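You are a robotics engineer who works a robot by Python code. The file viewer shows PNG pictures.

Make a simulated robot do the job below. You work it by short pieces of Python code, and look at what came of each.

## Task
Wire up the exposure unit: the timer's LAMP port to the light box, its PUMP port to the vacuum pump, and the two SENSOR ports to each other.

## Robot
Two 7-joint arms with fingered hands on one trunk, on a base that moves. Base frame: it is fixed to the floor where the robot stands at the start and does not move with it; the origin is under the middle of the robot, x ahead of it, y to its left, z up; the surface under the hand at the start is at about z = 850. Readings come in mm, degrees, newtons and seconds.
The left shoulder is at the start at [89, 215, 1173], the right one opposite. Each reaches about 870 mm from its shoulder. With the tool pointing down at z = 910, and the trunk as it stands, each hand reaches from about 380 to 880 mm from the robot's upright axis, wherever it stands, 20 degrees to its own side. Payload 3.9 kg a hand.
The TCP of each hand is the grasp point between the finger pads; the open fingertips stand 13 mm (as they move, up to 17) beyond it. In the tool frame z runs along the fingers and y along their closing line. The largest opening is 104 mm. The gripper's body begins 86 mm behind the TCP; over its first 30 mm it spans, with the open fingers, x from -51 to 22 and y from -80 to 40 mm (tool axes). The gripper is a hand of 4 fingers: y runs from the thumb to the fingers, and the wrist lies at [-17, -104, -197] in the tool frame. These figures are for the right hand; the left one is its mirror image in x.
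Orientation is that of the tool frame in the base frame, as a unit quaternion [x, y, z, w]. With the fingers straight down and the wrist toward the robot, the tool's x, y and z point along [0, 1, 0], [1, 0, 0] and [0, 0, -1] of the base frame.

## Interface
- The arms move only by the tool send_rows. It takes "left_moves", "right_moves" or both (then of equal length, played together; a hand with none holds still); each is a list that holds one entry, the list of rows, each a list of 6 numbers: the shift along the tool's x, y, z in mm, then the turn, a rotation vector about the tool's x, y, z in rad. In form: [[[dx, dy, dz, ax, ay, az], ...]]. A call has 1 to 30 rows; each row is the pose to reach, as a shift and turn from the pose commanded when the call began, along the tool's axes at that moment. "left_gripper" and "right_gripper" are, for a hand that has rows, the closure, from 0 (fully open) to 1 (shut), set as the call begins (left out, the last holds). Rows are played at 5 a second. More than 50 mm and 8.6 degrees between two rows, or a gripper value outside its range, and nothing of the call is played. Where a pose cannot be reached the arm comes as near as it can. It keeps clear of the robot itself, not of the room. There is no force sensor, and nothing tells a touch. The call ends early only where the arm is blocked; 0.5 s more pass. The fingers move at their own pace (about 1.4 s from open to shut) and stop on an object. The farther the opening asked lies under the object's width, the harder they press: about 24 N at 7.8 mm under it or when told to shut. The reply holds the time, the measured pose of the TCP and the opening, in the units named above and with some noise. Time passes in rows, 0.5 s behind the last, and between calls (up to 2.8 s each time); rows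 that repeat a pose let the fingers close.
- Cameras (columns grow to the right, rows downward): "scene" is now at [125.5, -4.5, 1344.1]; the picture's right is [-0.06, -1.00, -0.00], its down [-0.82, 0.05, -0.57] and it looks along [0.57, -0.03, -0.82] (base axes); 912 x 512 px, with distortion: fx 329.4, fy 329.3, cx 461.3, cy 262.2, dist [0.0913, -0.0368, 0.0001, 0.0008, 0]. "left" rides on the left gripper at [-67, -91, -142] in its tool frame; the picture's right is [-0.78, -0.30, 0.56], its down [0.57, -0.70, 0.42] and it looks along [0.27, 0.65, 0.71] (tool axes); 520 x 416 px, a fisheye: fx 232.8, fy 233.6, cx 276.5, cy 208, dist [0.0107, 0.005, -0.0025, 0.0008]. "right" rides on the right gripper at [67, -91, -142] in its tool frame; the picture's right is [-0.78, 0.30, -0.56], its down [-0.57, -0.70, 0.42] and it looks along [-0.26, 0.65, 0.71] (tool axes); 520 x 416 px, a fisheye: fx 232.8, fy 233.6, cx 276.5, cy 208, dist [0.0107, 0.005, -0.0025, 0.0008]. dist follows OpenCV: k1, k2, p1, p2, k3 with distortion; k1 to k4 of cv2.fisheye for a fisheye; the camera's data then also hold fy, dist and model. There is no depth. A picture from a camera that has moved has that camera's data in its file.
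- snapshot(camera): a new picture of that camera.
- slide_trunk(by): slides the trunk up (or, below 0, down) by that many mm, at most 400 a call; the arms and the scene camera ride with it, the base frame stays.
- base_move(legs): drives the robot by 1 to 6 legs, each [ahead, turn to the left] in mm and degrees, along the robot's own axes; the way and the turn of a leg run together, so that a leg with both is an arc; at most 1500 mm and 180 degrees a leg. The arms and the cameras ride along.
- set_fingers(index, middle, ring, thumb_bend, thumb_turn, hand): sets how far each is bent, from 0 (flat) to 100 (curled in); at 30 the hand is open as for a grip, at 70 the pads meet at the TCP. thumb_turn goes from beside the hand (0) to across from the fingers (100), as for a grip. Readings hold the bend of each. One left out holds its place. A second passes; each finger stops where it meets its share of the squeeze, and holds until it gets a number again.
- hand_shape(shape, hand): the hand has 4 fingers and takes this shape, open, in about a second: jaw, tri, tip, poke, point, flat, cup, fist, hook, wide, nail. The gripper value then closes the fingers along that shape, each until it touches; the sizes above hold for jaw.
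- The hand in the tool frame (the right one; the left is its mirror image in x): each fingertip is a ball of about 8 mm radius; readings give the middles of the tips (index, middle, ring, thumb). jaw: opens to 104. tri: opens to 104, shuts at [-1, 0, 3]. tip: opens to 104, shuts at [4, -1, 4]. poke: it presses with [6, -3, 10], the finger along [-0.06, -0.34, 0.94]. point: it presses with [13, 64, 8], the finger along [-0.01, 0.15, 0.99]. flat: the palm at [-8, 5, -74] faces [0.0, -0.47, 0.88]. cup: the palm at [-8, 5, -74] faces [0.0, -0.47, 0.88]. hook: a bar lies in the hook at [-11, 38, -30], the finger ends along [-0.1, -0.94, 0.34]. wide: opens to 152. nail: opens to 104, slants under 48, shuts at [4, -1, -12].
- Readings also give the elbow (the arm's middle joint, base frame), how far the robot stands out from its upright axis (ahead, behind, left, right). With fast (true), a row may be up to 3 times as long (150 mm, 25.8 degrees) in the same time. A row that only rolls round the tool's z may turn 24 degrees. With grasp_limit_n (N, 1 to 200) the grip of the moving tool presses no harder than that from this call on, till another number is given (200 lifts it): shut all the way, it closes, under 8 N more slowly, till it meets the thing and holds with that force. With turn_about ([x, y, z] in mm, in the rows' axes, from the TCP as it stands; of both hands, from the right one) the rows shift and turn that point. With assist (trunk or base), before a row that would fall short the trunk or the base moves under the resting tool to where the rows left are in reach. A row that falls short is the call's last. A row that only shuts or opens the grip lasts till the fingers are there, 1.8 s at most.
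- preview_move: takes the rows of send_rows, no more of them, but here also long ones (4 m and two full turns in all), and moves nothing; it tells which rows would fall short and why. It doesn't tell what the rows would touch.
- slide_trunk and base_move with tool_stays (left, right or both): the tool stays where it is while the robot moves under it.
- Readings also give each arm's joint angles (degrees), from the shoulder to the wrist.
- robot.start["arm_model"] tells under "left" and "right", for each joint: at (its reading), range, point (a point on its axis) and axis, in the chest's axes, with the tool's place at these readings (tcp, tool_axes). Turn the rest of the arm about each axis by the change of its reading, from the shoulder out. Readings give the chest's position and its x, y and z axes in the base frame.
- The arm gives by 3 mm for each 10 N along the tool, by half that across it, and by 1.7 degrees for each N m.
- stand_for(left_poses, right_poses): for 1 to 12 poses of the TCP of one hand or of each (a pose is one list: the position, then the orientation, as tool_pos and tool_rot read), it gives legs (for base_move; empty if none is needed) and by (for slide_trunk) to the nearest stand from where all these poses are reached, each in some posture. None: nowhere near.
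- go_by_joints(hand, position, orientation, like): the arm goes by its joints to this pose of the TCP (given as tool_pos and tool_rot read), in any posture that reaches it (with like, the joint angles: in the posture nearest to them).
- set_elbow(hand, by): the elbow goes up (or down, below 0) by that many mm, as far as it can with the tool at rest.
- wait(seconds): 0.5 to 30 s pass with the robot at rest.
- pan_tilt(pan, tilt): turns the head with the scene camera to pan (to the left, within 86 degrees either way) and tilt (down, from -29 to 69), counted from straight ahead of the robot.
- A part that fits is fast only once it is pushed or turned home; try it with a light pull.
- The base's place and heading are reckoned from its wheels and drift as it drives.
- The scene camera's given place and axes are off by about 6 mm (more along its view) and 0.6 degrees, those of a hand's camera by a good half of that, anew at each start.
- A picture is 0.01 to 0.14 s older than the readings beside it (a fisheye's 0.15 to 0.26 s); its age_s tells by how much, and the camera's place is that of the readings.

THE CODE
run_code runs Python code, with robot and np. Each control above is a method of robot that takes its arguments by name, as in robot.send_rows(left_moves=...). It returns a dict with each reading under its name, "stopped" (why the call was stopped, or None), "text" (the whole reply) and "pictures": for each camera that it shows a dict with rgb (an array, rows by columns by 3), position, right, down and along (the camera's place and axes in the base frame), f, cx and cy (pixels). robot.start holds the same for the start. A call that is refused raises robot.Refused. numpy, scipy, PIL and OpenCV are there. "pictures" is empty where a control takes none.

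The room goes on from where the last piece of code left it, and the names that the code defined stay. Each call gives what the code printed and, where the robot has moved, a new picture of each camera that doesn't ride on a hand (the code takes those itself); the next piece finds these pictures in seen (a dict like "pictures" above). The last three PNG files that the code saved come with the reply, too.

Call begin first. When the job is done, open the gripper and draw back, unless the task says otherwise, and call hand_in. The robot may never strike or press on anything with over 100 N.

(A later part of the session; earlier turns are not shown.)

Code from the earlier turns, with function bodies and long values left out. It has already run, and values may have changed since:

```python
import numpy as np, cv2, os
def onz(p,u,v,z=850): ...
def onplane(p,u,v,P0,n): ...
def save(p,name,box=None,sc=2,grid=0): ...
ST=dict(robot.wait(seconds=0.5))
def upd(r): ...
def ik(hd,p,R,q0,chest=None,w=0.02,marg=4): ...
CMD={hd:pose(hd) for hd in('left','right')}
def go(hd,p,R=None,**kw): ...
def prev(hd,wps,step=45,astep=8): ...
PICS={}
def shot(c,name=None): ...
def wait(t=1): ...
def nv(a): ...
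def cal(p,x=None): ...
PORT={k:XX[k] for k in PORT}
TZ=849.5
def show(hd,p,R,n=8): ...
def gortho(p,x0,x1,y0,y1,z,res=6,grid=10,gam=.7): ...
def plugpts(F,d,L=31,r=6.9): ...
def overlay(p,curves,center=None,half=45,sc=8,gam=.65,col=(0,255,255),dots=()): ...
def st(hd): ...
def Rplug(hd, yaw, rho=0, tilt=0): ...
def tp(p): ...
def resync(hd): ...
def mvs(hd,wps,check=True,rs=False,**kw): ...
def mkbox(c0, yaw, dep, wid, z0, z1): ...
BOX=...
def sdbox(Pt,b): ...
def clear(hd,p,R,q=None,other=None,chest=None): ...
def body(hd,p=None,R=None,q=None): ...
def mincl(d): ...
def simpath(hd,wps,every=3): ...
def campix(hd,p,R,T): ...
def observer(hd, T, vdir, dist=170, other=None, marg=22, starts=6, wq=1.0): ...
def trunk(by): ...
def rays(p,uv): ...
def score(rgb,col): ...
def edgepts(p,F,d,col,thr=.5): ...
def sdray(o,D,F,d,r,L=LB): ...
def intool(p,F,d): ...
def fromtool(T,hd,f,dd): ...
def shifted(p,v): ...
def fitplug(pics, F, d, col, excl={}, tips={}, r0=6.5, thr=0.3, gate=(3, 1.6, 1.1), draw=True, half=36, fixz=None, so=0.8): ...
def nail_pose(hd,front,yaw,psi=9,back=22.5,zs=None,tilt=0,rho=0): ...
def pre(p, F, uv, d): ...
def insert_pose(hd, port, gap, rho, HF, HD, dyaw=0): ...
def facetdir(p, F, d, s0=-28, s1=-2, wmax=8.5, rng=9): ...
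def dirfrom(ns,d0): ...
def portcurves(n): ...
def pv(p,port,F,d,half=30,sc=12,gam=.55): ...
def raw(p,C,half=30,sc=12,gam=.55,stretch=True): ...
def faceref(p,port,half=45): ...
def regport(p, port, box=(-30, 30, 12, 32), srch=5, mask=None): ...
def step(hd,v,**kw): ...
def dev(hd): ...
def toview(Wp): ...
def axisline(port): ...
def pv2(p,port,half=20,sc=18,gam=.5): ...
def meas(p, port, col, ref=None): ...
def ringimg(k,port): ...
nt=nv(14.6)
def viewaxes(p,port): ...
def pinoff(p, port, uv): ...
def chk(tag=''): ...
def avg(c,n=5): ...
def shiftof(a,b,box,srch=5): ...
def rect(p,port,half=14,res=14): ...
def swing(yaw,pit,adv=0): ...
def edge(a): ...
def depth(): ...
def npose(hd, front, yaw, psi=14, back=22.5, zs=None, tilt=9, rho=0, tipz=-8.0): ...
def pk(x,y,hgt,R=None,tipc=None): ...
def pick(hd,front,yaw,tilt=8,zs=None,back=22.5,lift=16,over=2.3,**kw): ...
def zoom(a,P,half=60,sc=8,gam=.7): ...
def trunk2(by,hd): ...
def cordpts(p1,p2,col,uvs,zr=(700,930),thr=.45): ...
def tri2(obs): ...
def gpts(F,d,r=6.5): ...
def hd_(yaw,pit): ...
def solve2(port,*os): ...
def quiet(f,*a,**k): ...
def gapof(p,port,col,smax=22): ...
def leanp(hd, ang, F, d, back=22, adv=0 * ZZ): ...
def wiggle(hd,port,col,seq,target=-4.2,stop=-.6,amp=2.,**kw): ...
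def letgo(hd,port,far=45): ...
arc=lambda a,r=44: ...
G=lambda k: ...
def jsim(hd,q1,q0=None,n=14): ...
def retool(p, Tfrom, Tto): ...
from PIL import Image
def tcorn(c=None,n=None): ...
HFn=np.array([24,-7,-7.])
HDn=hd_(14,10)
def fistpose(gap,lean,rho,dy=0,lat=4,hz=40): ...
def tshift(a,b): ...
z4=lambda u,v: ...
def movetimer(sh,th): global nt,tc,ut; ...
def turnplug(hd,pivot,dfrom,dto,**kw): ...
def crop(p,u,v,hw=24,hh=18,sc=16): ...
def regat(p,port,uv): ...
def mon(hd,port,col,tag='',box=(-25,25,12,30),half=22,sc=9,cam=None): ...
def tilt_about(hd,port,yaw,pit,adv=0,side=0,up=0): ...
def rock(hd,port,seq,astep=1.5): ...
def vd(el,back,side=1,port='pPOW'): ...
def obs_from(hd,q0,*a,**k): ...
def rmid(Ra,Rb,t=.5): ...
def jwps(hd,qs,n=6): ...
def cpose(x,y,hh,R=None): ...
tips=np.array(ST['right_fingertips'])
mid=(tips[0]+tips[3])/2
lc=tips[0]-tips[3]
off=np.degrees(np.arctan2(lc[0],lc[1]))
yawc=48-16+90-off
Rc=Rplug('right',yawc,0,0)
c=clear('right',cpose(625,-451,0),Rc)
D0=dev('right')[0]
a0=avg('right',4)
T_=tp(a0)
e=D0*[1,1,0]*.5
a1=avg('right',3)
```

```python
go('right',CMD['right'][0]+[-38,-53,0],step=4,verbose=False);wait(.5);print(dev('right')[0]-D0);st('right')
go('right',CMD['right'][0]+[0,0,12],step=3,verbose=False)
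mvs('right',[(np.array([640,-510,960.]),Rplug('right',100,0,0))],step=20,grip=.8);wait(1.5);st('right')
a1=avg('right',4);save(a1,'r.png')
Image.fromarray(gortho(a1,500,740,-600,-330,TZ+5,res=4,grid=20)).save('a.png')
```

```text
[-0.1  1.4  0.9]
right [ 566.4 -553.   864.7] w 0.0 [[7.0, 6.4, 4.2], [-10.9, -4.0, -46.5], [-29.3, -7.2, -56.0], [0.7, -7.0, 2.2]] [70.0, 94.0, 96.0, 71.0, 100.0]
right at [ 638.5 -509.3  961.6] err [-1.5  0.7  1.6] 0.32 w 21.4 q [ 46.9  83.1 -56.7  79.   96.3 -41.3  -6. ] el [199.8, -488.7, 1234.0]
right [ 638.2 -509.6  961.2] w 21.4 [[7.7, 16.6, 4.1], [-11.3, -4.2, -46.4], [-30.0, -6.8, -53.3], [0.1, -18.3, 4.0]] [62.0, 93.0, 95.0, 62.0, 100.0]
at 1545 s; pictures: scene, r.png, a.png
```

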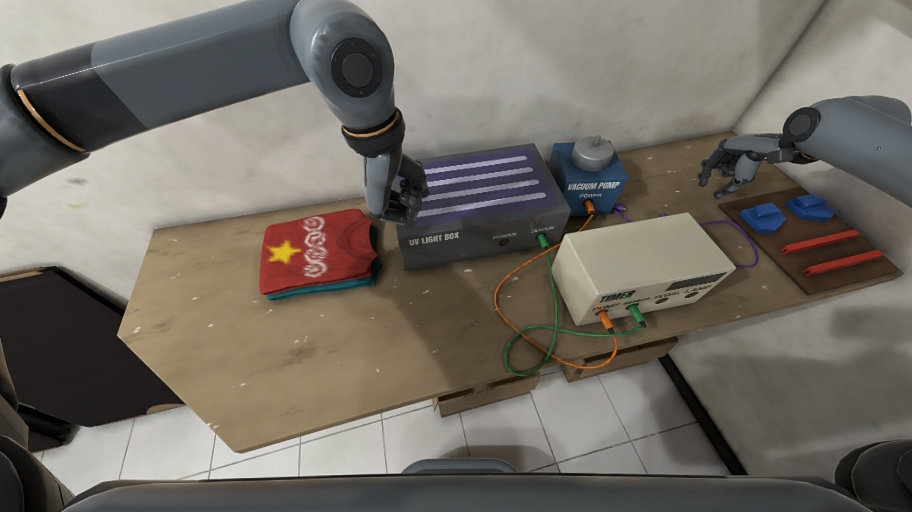

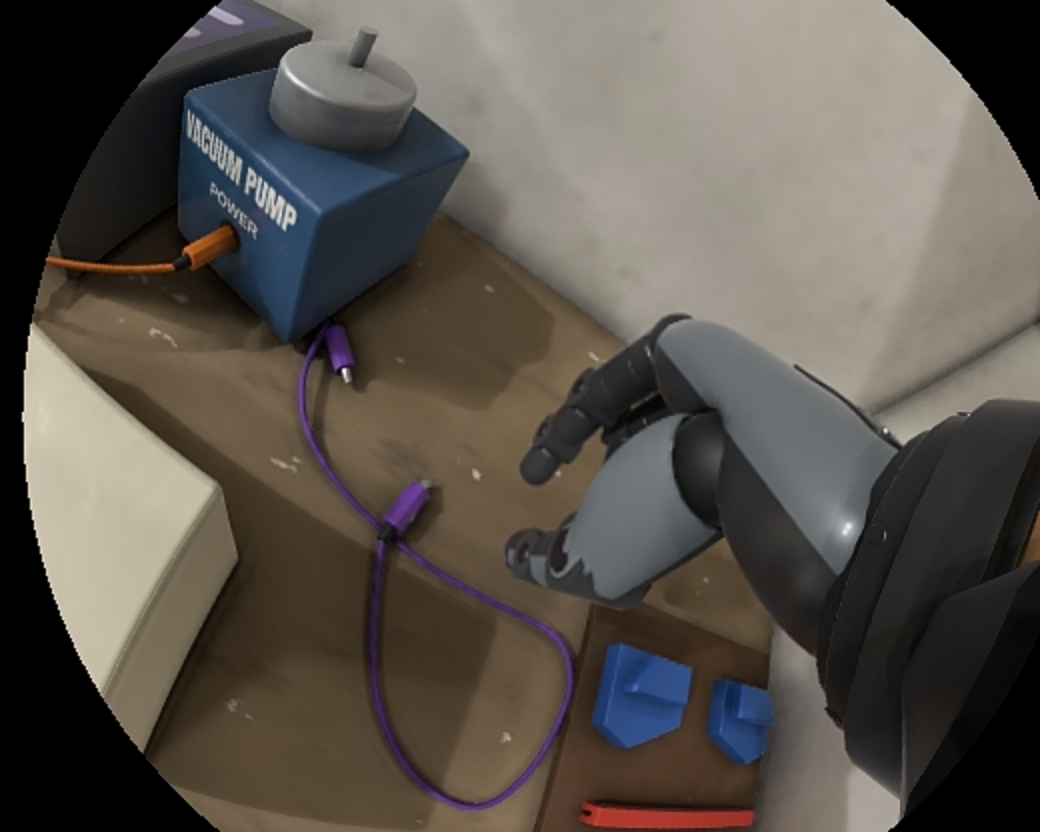

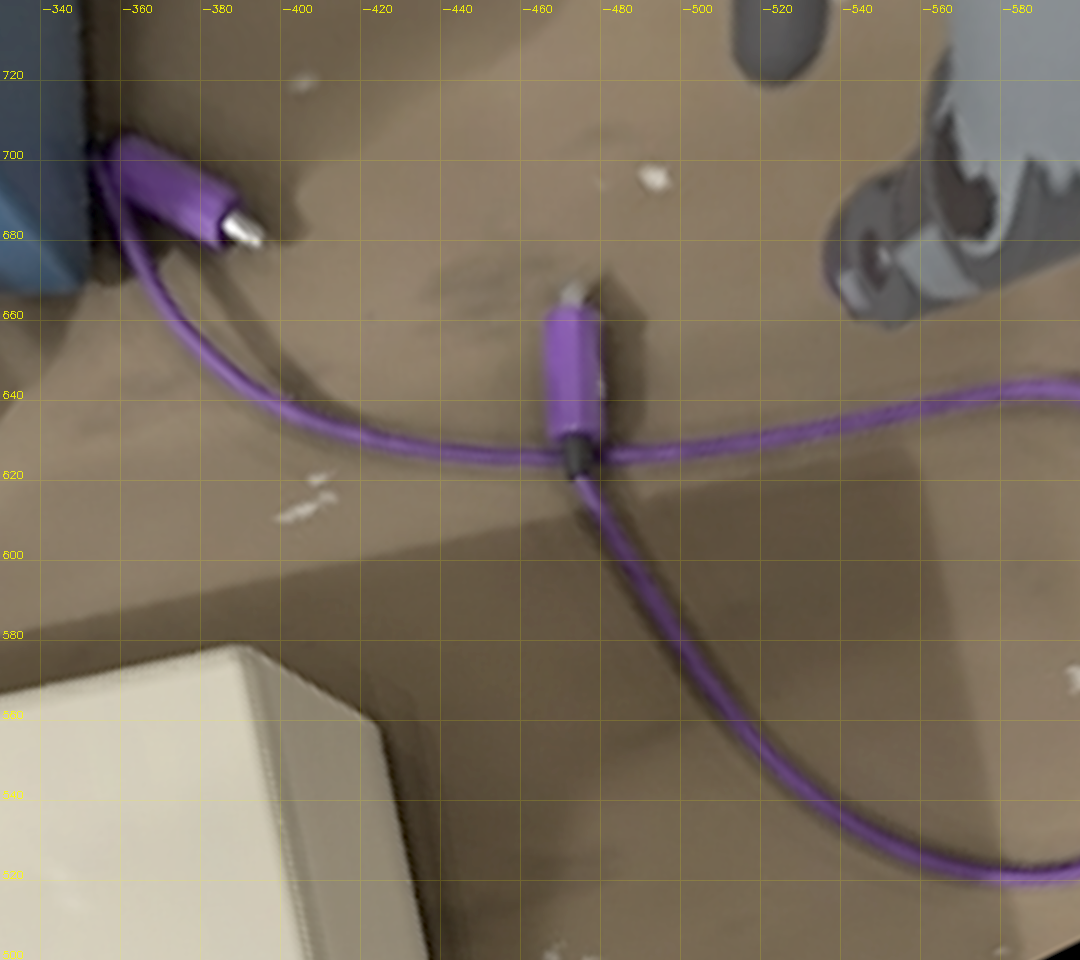

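```python
Fo=np.array([660,-473,TZ+6.5]);yo=1.
pP,RP=npose('right',Fo,yo,tilt=10)
c=clear('right',pP,RP);print({k:(int(v.argmin()),round(float(v.min()),1)) for k,v in c.items() if v.min()<30})
resync('right')
wr=[(np.array([640,-500,985.]),Rplug('right',60,5,3)),(pP+[0,-8,130],RP),(pP+[0,0,45],RP)]
w_=simpath('right',wr,every=3);prev('right',wr+[(pP,RP)])
if w_[2]>8:
    mvs('right',wr[:2],step=25,astep=6)
    upd(robot.hand_shape(shape='nail',hand='right'))
    go('right',CMD['right'][0],grip=.77,hold=7,grasp_limit_n=20,verbose=False)
    mvs('right',wr[2:],step=15);wait(.8);st('right')
    a1=avg('right',5);save(a1,'r.png')
    Image.fromarray(overlay(a1,plugpts(Fo,nv(yo)),center=Fo-15*nv(yo),half=40,sc=10,gam=.5)).save('a.png')
```

```text
{'timer': (1, 9.6), 'table': (10, -17.3)}
[ 639. -508.  965.] 0.0 [ 41.  81. -48.  81.  86. -45.   6.] el [ 193. -489. 1216.] ('timer', 8, 82)
[ 640. -503.  977.] 0.0 [ 41.  81. -48.  86.  69. -51.  38.] el [ 193. -489. 1216.] ('timer', 8, 73)
[ 639. -498.  984.] 0.0 [ 48.  83. -58.  89.  62. -58.  67.] el [ 202. -486. 1232.] ('timer', 8, 68)
[ 638. -492.  982.] 0.0 [ 54.  81. -65.  91.  55. -68.  94.] el [ 216. -480. 1235.] ('timer', 8, 63)
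[ 636. -487.  979.] 0.0 [ 62.  77. -74.  89.  56. -79. 117.] el [ 240. -466. 1241.] ('timer', 8, 64)
[ 635. -481.  977.] 0.0 [ 71.  72. -84.  84.  64. -88. 138.] el [ 271. -445. 1250.] ('timer', 5, 66)
[ 635. -473.  892.] 0.0 [ 53.  62. -69.  76.  51. -87. 137.] el [ 273. -433. 1174.] ('timer', 2, 22)
worst ('timer', 2, 22)
every row is in reach
right fingertips at the last pose, as now bent (base frame): [[640.0, -492.0, 842.0], [618.0, -468.0, 889.0], [599.0, -461.0, 894.0], [640.0, -455.0, 844.0]]
right at [ 635.2 -481.9  975.8] err [ 0.6 -0.8 -1.1] 0.45 w 21.4 q [ 55.4  67.6 -62.4  82.4  52.1 -95.  133.5] el [262.2, -446.3, 1203.8]
right at [ 634.2 -476.4  890.4] err [-0.4 -3.3 -1.5] 0.45 w 24.2 q [ 51.6  61.5 -66.8  76.4  48.6 -87.7 137.2] el [270.8, -433.6, 1171.4]
right [ 634.3 -476.1  890.4] w 24.2 [[8.6, 18.5, -12.6], [-11.1, -4.4, -45.3], [-30.0, -6.8, -53.3], [1.0, -21.0, -12.8]] [72.0, 93.0, 95.0, 50.0, 100.0]
at 1557 s; pictures: scene, r.png, a.png
```

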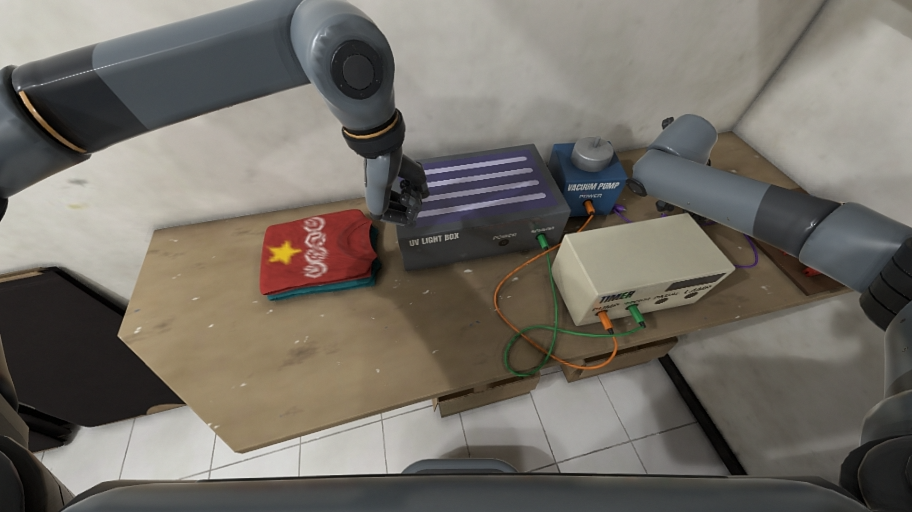

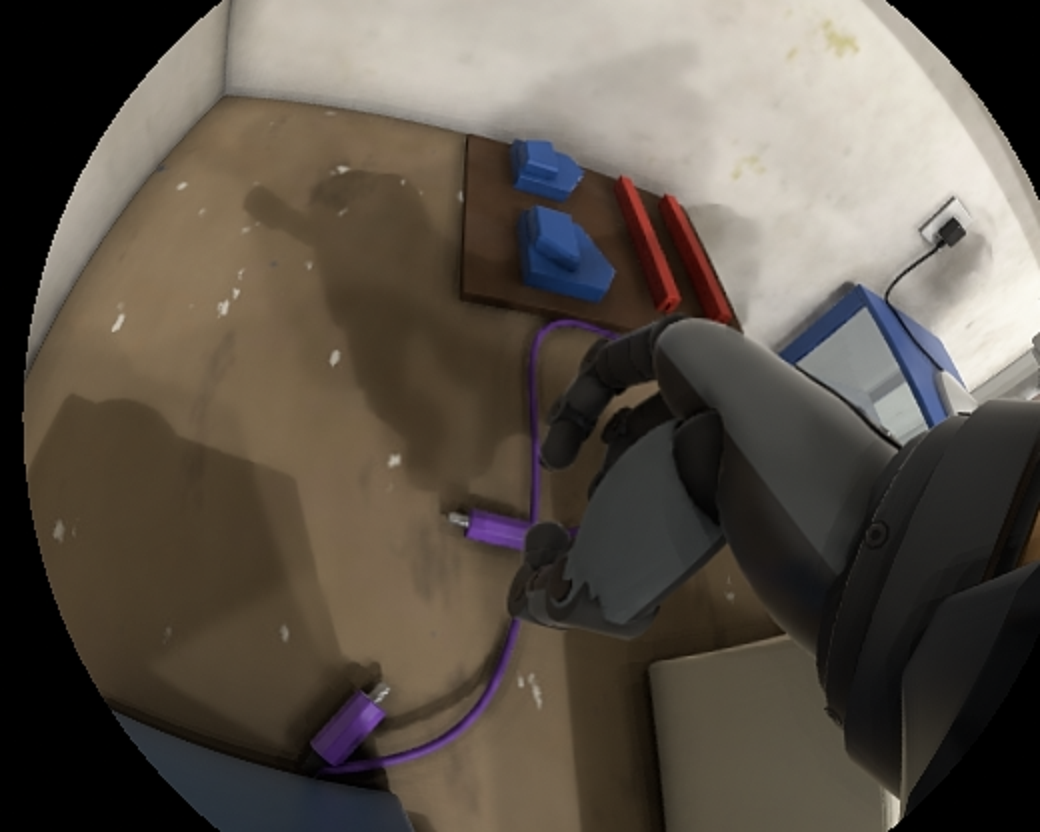

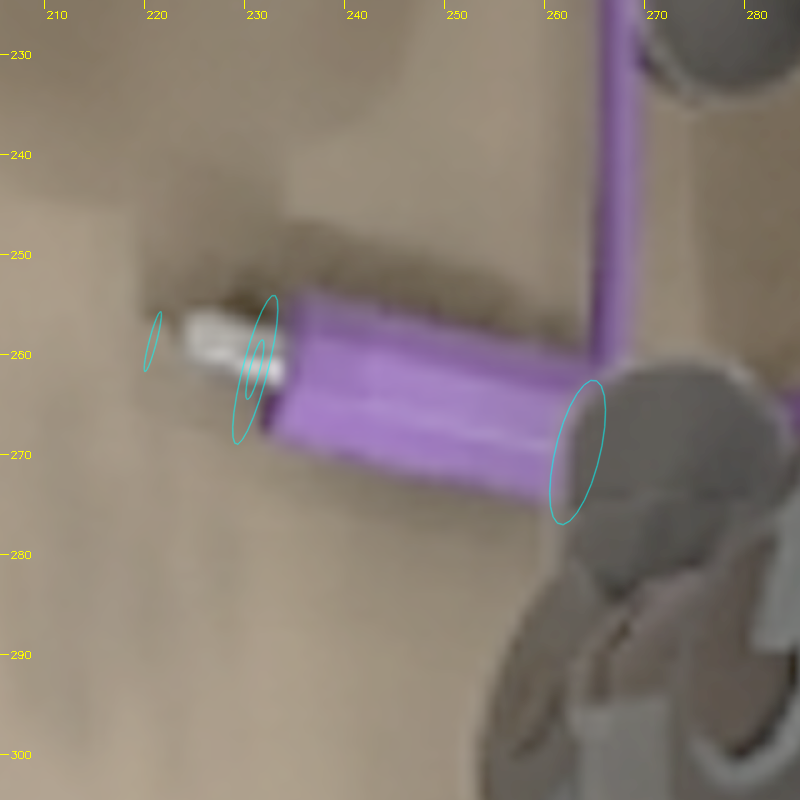

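```python
q=cal(a1);F2=onz(q,233.6,260.8,TZ+6.5);B2=onz(q,260,267.3,TZ+6.5);y2=np.degrees(np.arctan2(*(F2-B2)[1::-1]));print(F2,B2,y2)
Cc=onz(q,266.6,256,TZ+2.2);Cd=onz(q,267.5,235,TZ+2.2);print('cord back',(F2-Cc)@nv(y2),(F2-Cd)@nv(y2))
yo=(yo+2*y2)/3;Fo=F2
pP,RP=npose('right',Fo,yo,tilt=10,back=21.5);resync('right')
go('right',pP+[0,0,18],RP,step=8);wait(.8)
a1=avg('right',4)
Image.fromarray(overlay(a1,plugpts(Fo,nv(yo)),center=Fo-15*nv(yo),half=40,sc=10,gam=.5)).save('a.png')
```

```text
[ 657.8 -474.3  856. ] [ 632.4 -475.1  856. ] 1.6981153563344404
cord back 32.06830354966447 30.49464036250678
right at [ 634.4 -473.4  863.3] err [ 1.   1.2 -1.6] 0.59 w 24.2 q [ 52.   59.5 -69.8  73.1  49.4 -84.9 137.7] el [277.4, -425.2, 1160.8]
at 1560 s; pictures: scene, a.png
```

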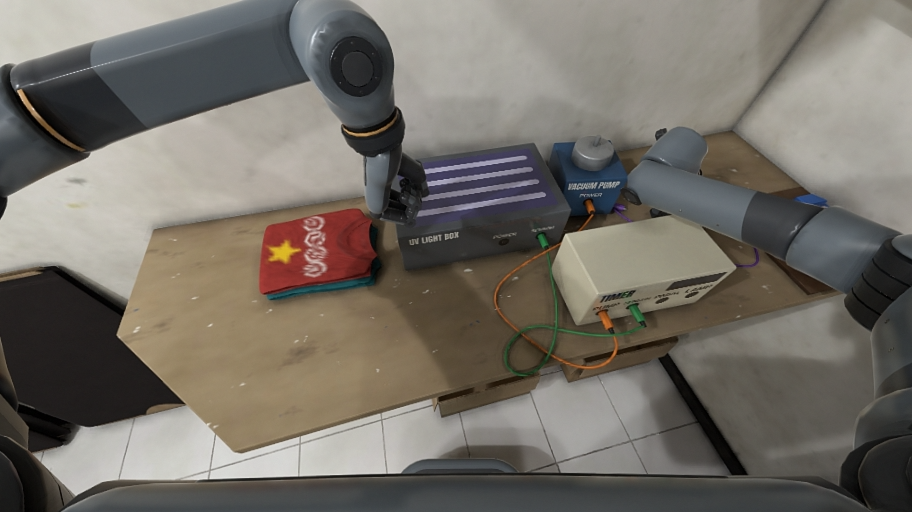

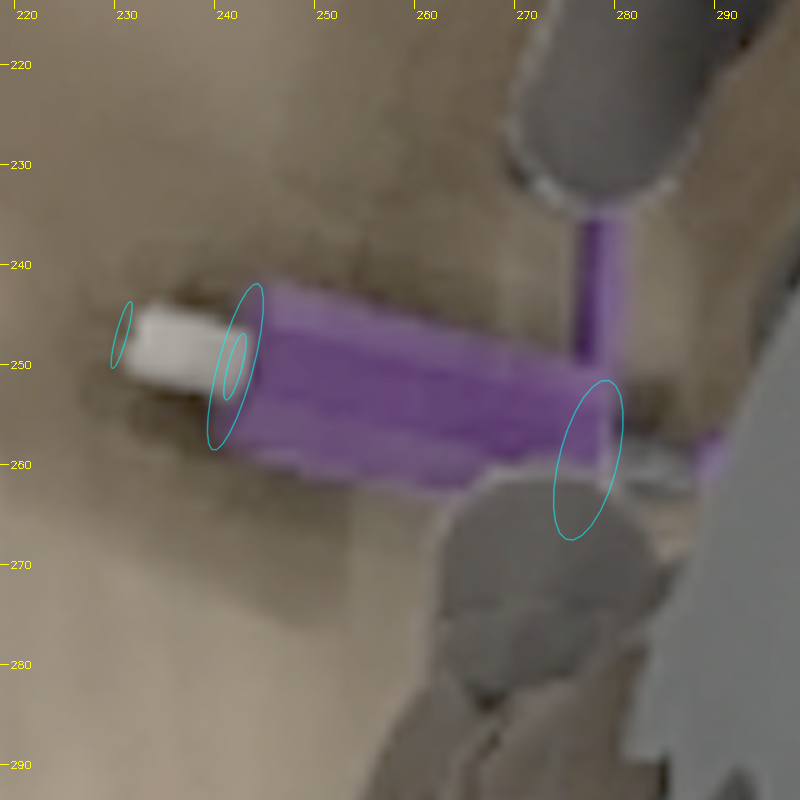

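```python
pick('right',Fo,yo+.5,tilt=9,back=21.3,lift=20)
go('right',CMD['right'][0],hold=4,grip=1.0,grasp_limit_n=12,verbose=False);wait(.8);st('right')
a1=avg('right',5);F,d=fromtool(tp(a1),'right',HFn,HDn)
Image.fromarray(overlay(a1,plugpts(F,d),center=F-15*d,half=40,sc=10,gam=.5)).save('a.png');save(a1,'r.png')
```

```text
hover err [0.3 0.9 0.5]
down [ 633.6 -474.9  845.2] [-0.5  0.2  0.6]
right [ 633.9 -474.8  845. ] w 9.4 [[8.5, 10.3, -12.1], [-10.8, -1.8, -55.5], [-30.1, -6.0, -62.2], [1.4, -15.6, -12.3]] [74.0, 99.0, 100.0, 50.0, 100.0]
right [ 634.2 -474.1  866.4] w 9.4 [[8.5, 10.3, -12.1], [-10.8, -1.8, -55.5], [-30.1, -6.0, -62.2], [1.4, -15.6, -12.3]] [74.0, 99.0, 100.0, 50.0, 100.0]
right [ 634.4 -474.   864.4] w 7.9 [[8.4, 8.2, -12.2], [-11.5, -2.4, -57.5], [-30.4, -4.5, -64.5], [0.2, -13.5, -13.9]] [75.0, 100.0, 100.0, 50.0, 100.0]
at 1570 s; pictures: scene, a.png, r.png
```

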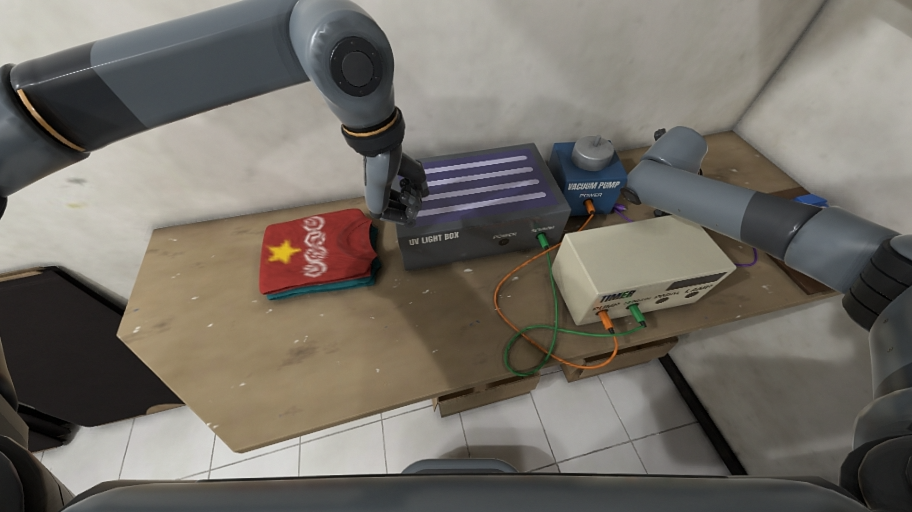

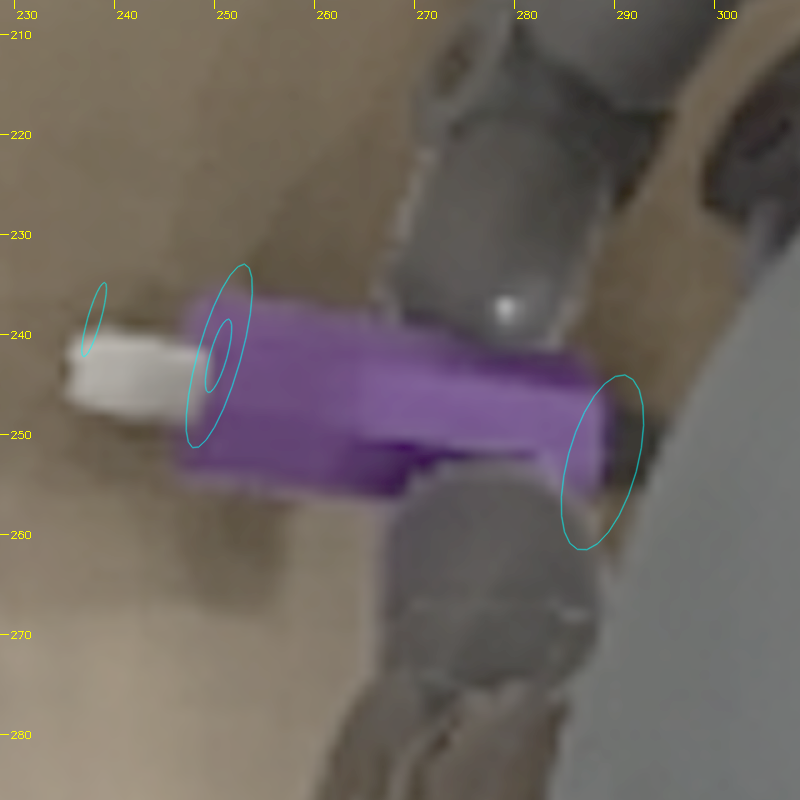

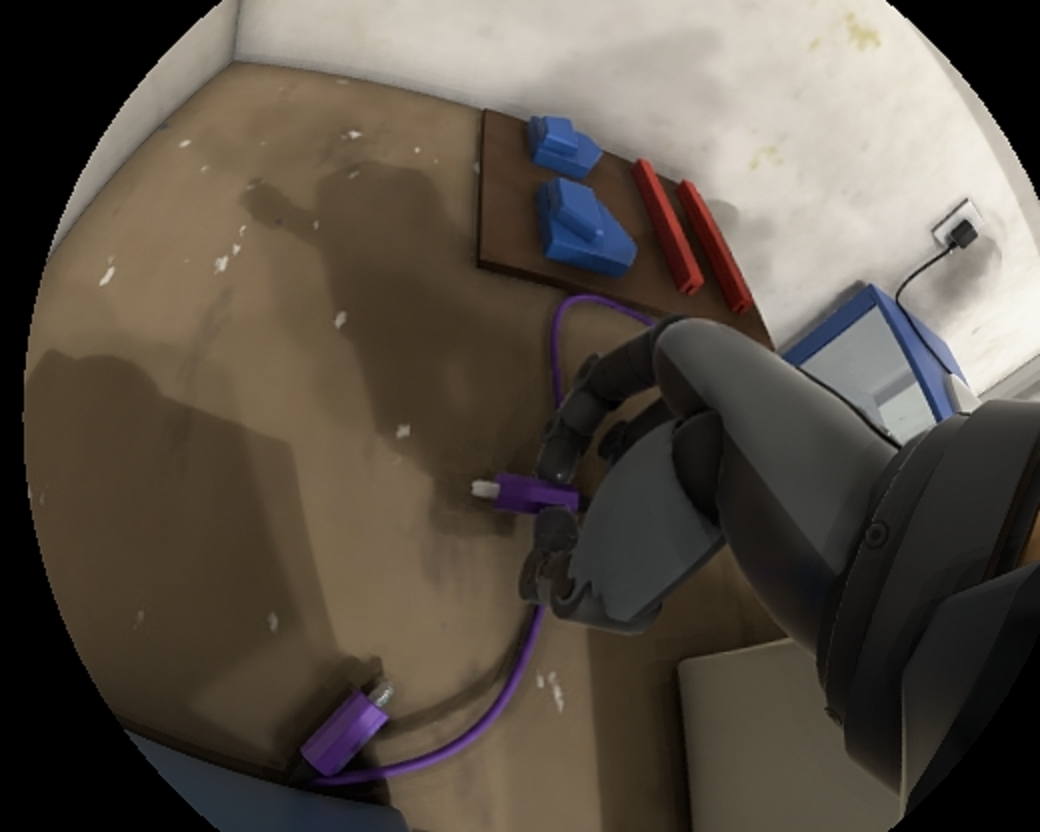

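```python
T_=tp(a1);q=cal(a1)
nz=T_[1]@np.array([-np.sin(np.radians(11)),0,np.cos(np.radians(11))]);P0=T_[0]+T_[1]@np.array([24,-7,-7.])
Fw=onplane(q,248,245.3,P0,nz);Bw=onplane(q,287,249.6,P0,nz);dw=(Fw-Bw)/np.linalg.norm(Fw-Bw);print(np.linalg.norm(Fw-Bw))
HF3,HD3=intool(a1,Fw,dw);PICS['hold3']=a1
for rho in(25,40,55):
    pI,RI=insert_pose('right','tLAMP',20,rho,HF3,HD3)
    c=clear('right',pI+20*nt,RI);print(rho,np.round(pI),{k:(int(v.argmin()),round(float(v.min()),1)) for k,v in c.items() if v.min()<30});show('right',pI,RI,6)
pI,RI=insert_pose('right','tLAMP',20,50,HF3,HD3);resync('right')
wr=[(np.array([630,-490,930.]),CMD['right'][1]),(np.array([570,-540,990.]),insert_pose('right','tLAMP',20,25,HF3,HD3)[1]),(np.array([430,-550,980.]),RI),(pI-45*nt+[0,-40,50],RI),(pI-25*nt,RI)]
simpath('right',wr,every=3);prev('right',wr+[(pI+20*nt,RI)])
```

```text
31.078367570932745
in tool F [ 24.57 -10.28  -6.89] yaw to thumb 23.6 pitch down 10.1
25 [ 381. -423.  888.] {'timer': (7, -3.5), 'table': (10, 17.8)}
    [-11. 110. -21. 129.  79. -61. 141.] el [  94. -500. 1313.]
    [ -1. 106. -27. 108. -92.  64. -61.] el [  96. -505. 1295.]
    [ 13. 107. -43. 109. -91.  63. -61.] el [ 101. -503. 1303.]
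    [  23.  -16.   45.  114.  -38. -111.   51.] el [ 194. -153.  975.]
40 [ 380. -421.  890.] {'timer': (7, -3.5), 'table': (6, 16.3)}
    [  0. 109. -30. 120. 101. -59. 122.] el [  96. -501. 1310.]
    [ -6. 103. -26.  98. -74.  64. -80.] el [  91. -507. 1283.]
    [ 13. 107. -47. 100. -71.  61. -81.] el [ 100. -504. 1298.]
    [ 89.  -5. 124. 100. -85. -80.  22.] el [ 368. -142. 1203.]
55 [ 380. -419.  892.] {'timer': (7, -3.5), 'table': (6, 12.4)}
    [ -0. 102. -27. 108. 117. -68. 105.] el [  97. -508. 1277.]
    [ -5.  95. -26.  88. -64.  73. -94.] el [  88. -512. 1243.]
    [ 15. 102. -53.  90. -55.  67. -97.] el [ 106. -508. 1274.]
    [ 84.   5. 124.  88. -88. -92.  21.] el [ 376. -196. 1195.]
[ 633. -480.  886.] 0.0 [ 53.  62. -69.  75.  50. -87. 135.] el [ 272. -433. 1171.] ('table', 10, 22)
[ 615. -502.  945.] 0.0 [ 64.  75. -79.  83.  67. -83. 131.] el [ 253. -458. 1238.] ('timer', 8, 58)
[ 570. -540.  990.] 0.0 [ 68.  85. -79.  78.  92. -81. 110.] el [ 217. -477. 1276.] ('shelf', 16, 78)
[ 486. -546.  984.] 0.0 [ 55.  96. -69.  83. 108. -83. 100.] el [ 161. -497. 1285.] ('shelf', 16, 62)
[ 411. -534.  972.] 0.0 [ 21. 104. -41.  89. 120. -82.  93.] el [ 111. -504. 1295.] ('shelf', 16, 60)
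[ 355. -485.  949.] 0.0 [ 42. 117. -72. 109. 123. -68.  96.] el [  78. -492. 1341.] ('timer', 8, 63)
[ 349. -440.  908.] 0.0 [ 30. 114. -64. 116. 119. -60. 103.] el [  87. -494. 1334.] ('table', 6, 50)
[ 356. -425.  891.] 0.0 [ 16. 111. -49. 116. 117. -58. 106.] el [  95. -498. 1321.] ('table', 6, 31)
worst ('table', 10, 22)
every row is in reach
right fingertips at the last pose, as now bent (base frame): [[404.0, -429.0, 891.0], [388.0, -454.0, 931.0], [371.0, -455.0, 942.0], [402.0, -416.0, 911.0]]
at 1571 s; pictures: scene
```

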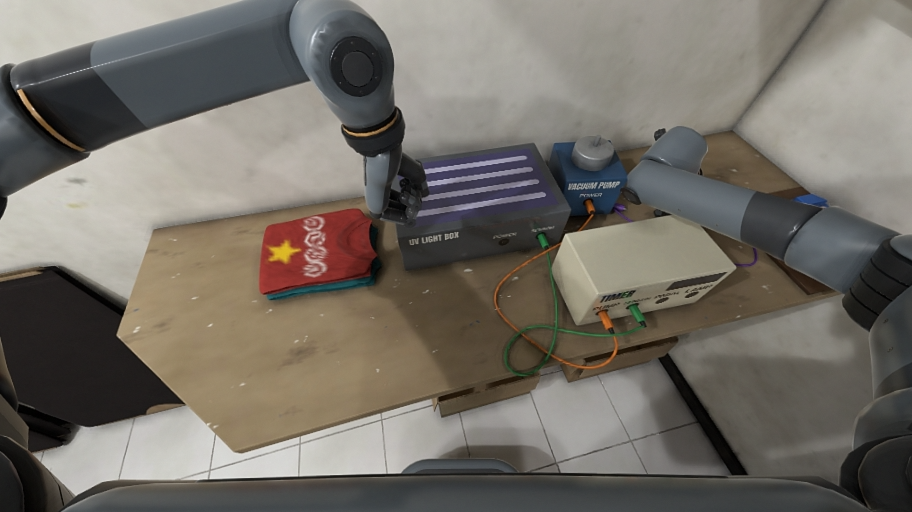

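```python
pI,RI=insert_pose('right','tLAMP',20,55,HF3,HD3)
wr=[(np.array([630,-490,930.]),CMD['right'][1]),(np.array([570,-530,1000.]),insert_pose('right','tLAMP',20,25,HF3,HD3)[1]),(np.array([440,-530,1000.]),RI),(pI-40*nt+[0,-40,60],RI),(pI-20*nt,RI)]
mvs('right',wr[:3],step=15,astep=4);wait(.8);st('right')
save(shot('scene'),'s.png',(540,130,900,400),3.5);save(shot('right'),'r.png')
```

```text
right at [ 436.8 -527.3  999.9] err [-3.2  2.7 -0.1] 0.4 w 7.9 q [ 32.   98.2 -44.2  80.8 120.1 -91.7  92.8] el [132.8, -505.8, 1276.8]
right [ 438.  -527.5  998.8] w 7.9 [[8.4, 8.2, -12.2], [-11.5, -2.4, -57.5], [-30.4, -4.5, -64.5], [0.6, -14.0, -14.0]] [75.0, 100.0, 100.0, 50.0, 100.0]
at 1576 s; pictures: scene, s.png, r.png
```

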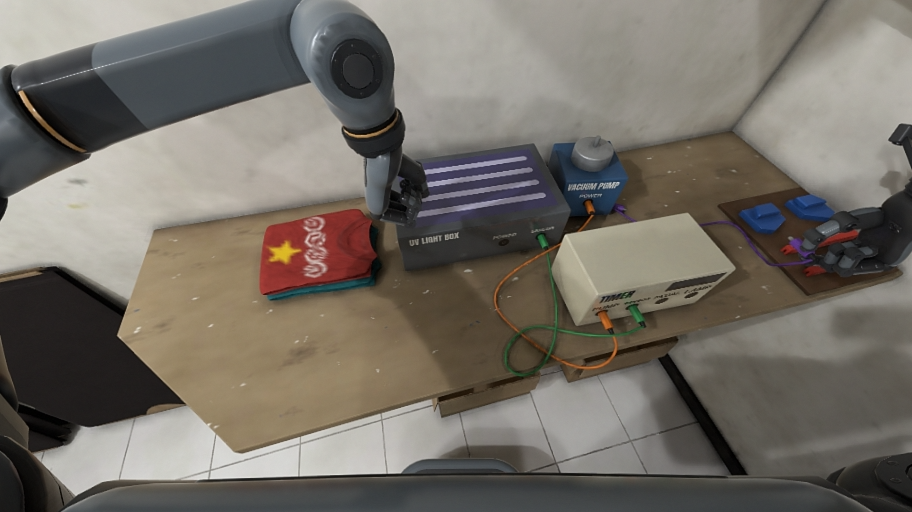

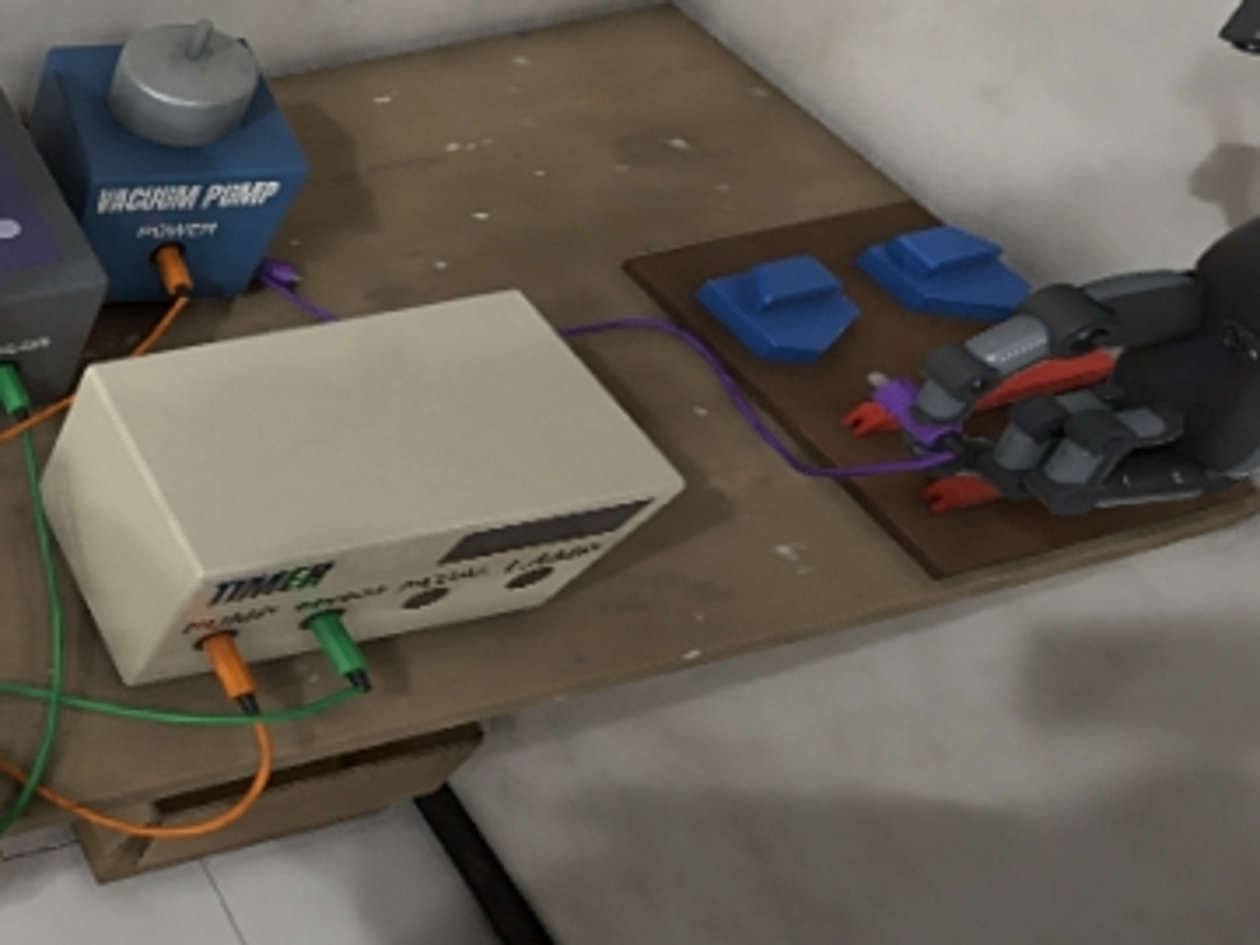

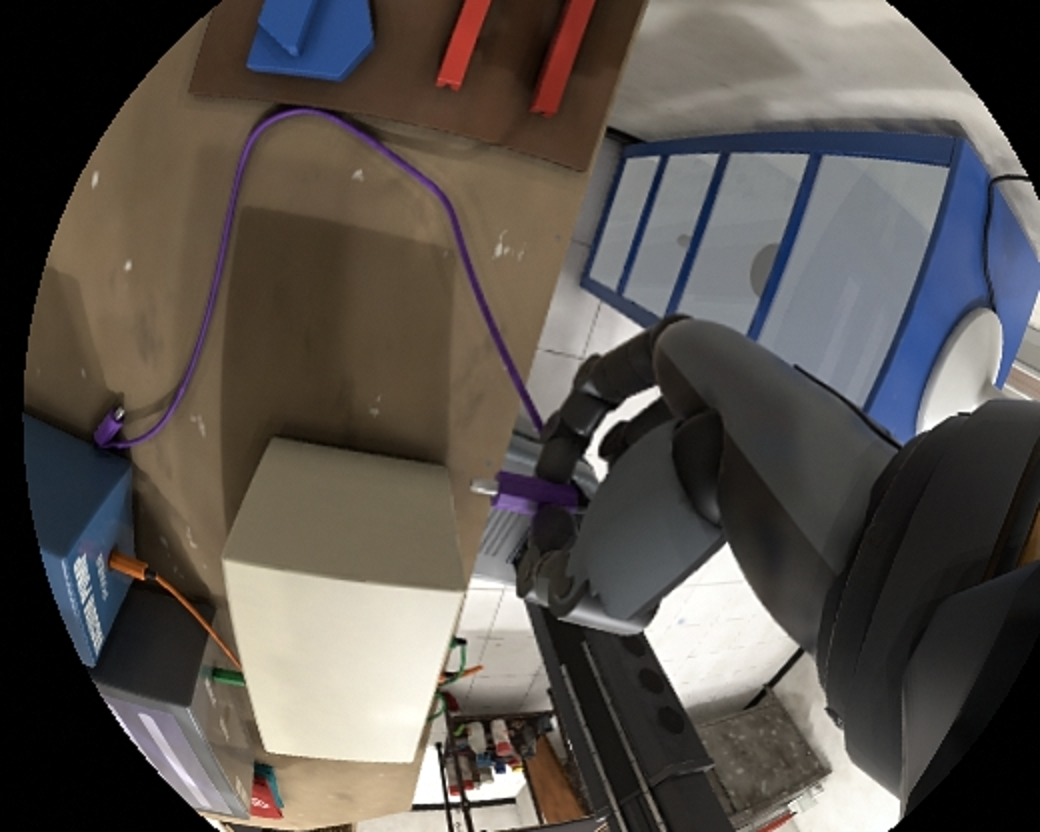

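```python
resync('right')
mvs('right',wr[3:],step=12,astep=4);wait(.8);st('right')
save(shot('scene'),'s.png',(540,130,900,400),3.5);save(shot('right'),'r.png')
qI=ik('right',pI,RI,np.array(ST['right_joint angles']))[0];oth=body('right',pI,RI,qI)
Tt=PORT['tLAMP']-8*nt
for el,bk,ds in((20,12,180),(28,14,180),(72,8,200)):
    print(el,bk,ds);o_=observer('left',Tt,vd(el,bk,port='tLAMP'),dist=ds,other=oth,wq=.15,starts=14,marg=22);globals()['o_%d_%d'%(el,bk)]=o_
```

```text
right at [ 363.4 -423.6  893.3] err [ 3.1 -0.4  1.3] 0.34 w 7.1 q [ 18.3 107.9 -50.5 110.9 121.6 -62.3 101.3] el [101.1, -505.6, 1306.5]
right [ 362.9 -423.6  893.5] w 7.1 [[8.4, 8.2, -12.2], [-11.5, -2.4, -57.5], [-30.4, -4.5, -64.5], [-1.8, -13.2, -14.9]] [75.0, 100.0, 100.0, 50.0, 100.0]
20 12 180
0.3 [  49.   -6.  -88.   61. -103.   13.  -60.] tcp [ 276. -397.  854.] uv [414. 107.] dist 181 [-0.41  0.85  0.33] ('timer', 11, 22)
0.3 [  48.   -6.  -86.   62. -110.   16.  -53.] tcp [ 278. -396.  852.] uv [418. 113.] dist 181 [-0.41  0.85  0.33] ('timer', 11, 22)
0.3 [  50.   -6.  -87.   62. -111.   15.  -50.] tcp [ 278. -396.  852.] uv [419. 115.] dist 181 [-0.41  0.85  0.33] ('timer', 11, 22)
28 14 180
0.2 [  53.   -6.  -88.   63. -101.   18.  -63.] tcp [ 268. -398.  865.] uv [387.  78.] dist 181 [-0.43  0.78  0.46] ('table', 3, 22)
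0.2 [  53.   -6.  -88.   63. -101.   18.  -63.] tcp [ 268. -398.  865.] uv [387.  78.] dist 181 [-0.43  0.78  0.46] ('table', 3, 22)
0.2 [  54.   -6.  -88.   63. -106.   19.  -55.] tcp [ 270. -397.  863.] uv [393.  84.] dist 181 [-0.43  0.78  0.46] ('table', 3, 22)
72 8 200
0.6 [ 92. -11. -97.  53. -48.  56. -82.] tcp [ 262. -371.  948.] uv [314.  42.] dist 201 [-0.2   0.27  0.94] ('timer', 3, 42)
0.6 [ 92. -11. -97.  53. -48.  56. -82.] tcp [ 262. -371.  948.] uv [314.  42.] dist 201 [-0.2   0.27  0.94] ('timer', 3, 42)
0.6 [ 92. -11. -97.  53. -48.  56. -82.] tcp [ 262. -371.  948.] uv [314.  42.] dist 201 [-0.2   0.27  0.94] ('timer', 3, 42)
at 1582 s; pictures: scene, s.png, r.png
```

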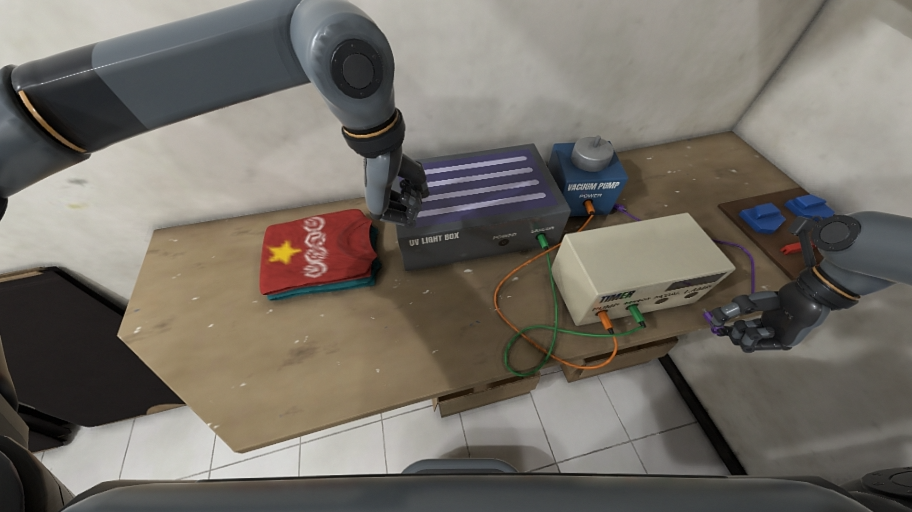

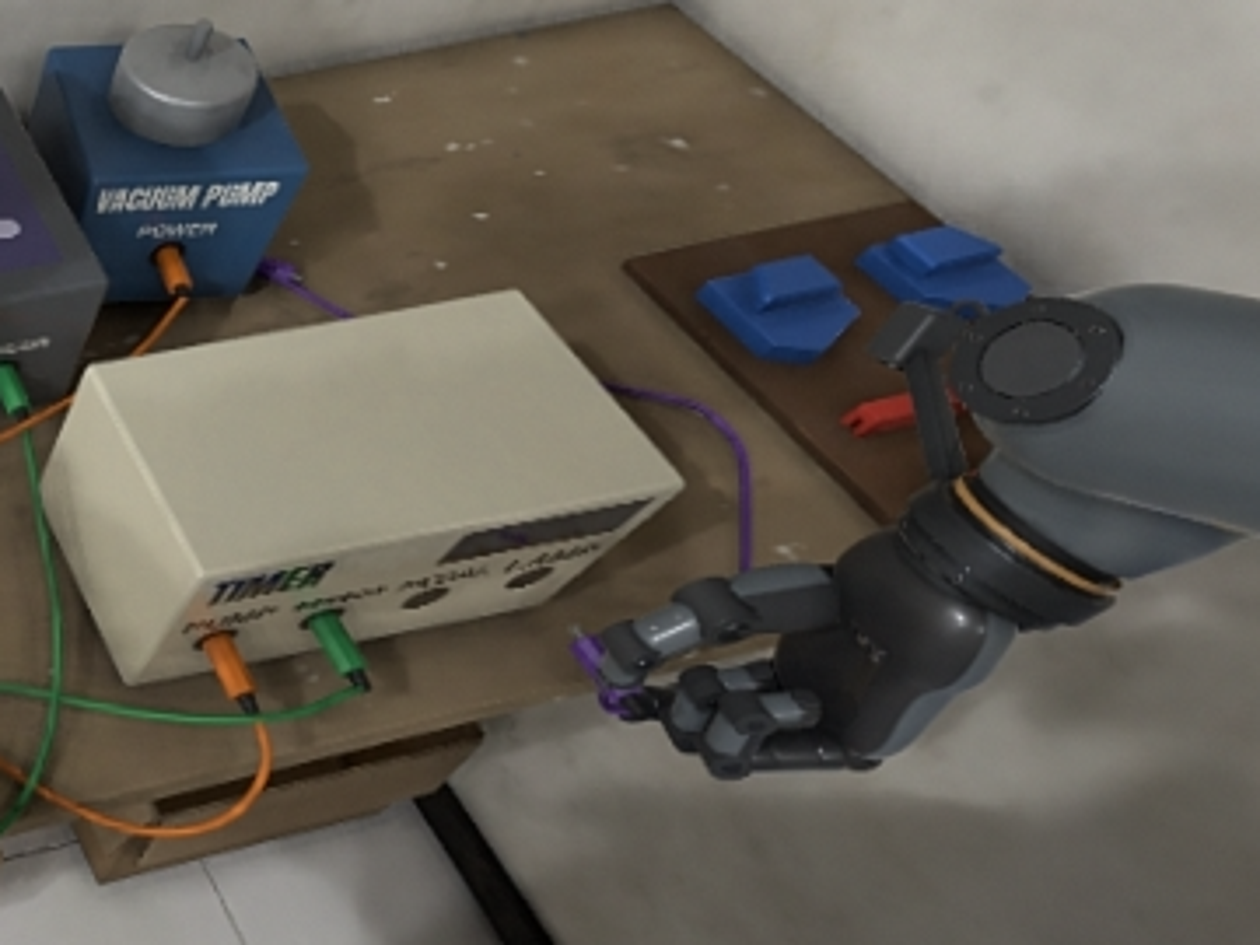

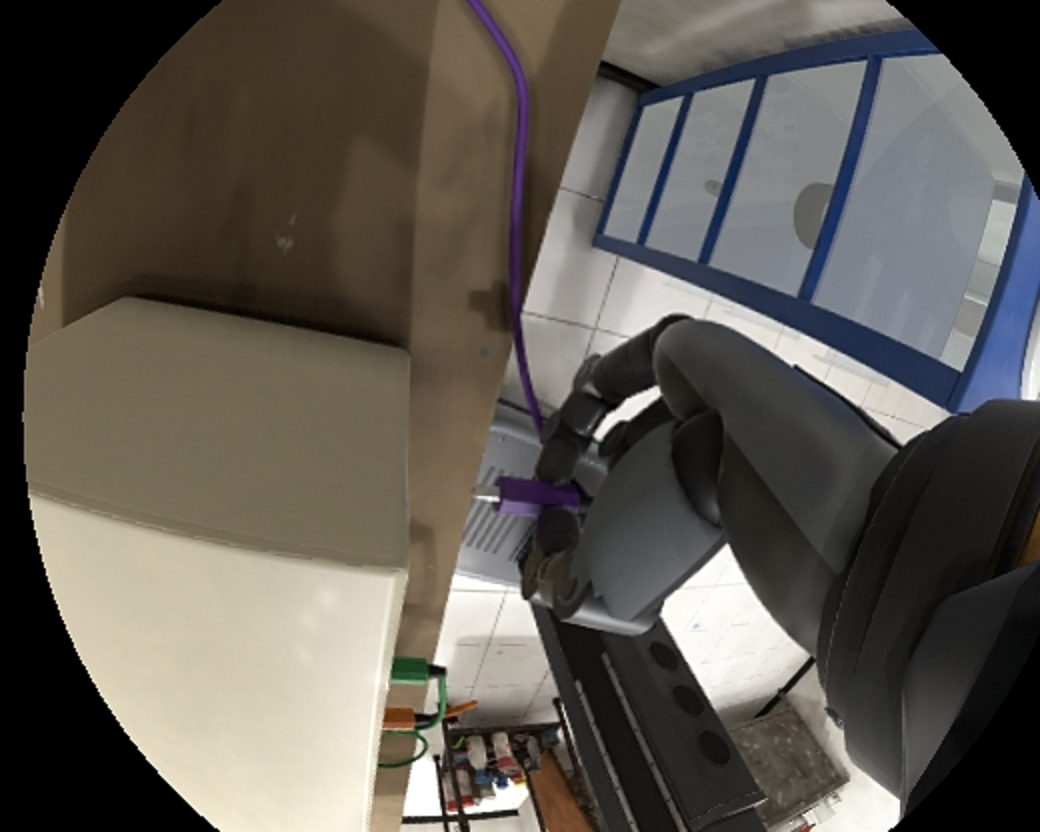

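```python
BOX['cords']=(np.array([365,-190,875.]),np.eye(3),np.array([75,140,35.]))
BOX['drawer']=(np.array([330,-200,740.]),BOX['table'][1],np.array([60,330,85.]))
for el,bk,ds in((32,14,190),(74,10,200)):
    print(el,bk,ds)
    globals()['o_%d'%el]=obs_from('left',[100,10,-105,70,-130,30,-130],Tt,vd(el,bk,port='tLAMP'),dist=ds,other=oth,wq=.25,starts=8,marg=22)
a1=avg('right',5);F,d=fromtool(tp(a1),'right',HF3,HD3)
Image.fromarray(overlay(a1,plugpts(F,d),center=F-15*d,half=40,sc=10,gam=.5)).save('a.png')
```

```text
32 14 190
0.8 [  48.  -10.  -77.   69. -127.   15.   -2.] tcp [ 275. -443.  963.] uv [398.  87.] dist 191 [-0.42  0.75  0.51] ('cords', 2, 22)
0.8 [  46.  -11.  -77.   68. -125.   13.   -8.] tcp [ 276. -444.  968.] uv [390.  80.] dist 191 [-0.42  0.75  0.51] ('cords', 2, 22)
2.2 [ 120.  -15. -104.   66. -146.   54. -131.] tcp [ 507. -338. 1007.] uv [377.  70.] dist 194 [-0.42  0.75  0.52] ('timer', 9, 22)
74 10 200
1.3 [ 101.  -15. -107.   57.  -27.   33.  -72.] tcp [ 259. -434.  962.] uv [294.  39.] dist 202 [-0.23  0.23  0.95] ('cords', 3, 22)
7.3 [ 104.  -15.  -84.   40. -119.   48. -133.] tcp [ 510. -379. 1005.] uv [442. 266.] dist 225 [-0.24  0.23  0.94] ('timer', 9, 21)
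7.3 [ 104.  -15.  -84.   40. -119.   48. -133.] tcp [ 510. -379. 1005.] uv [442. 266.] dist 225 [-0.24  0.23  0.94] ('timer', 9, 21)
at 1582 s; pictures: a.png
```

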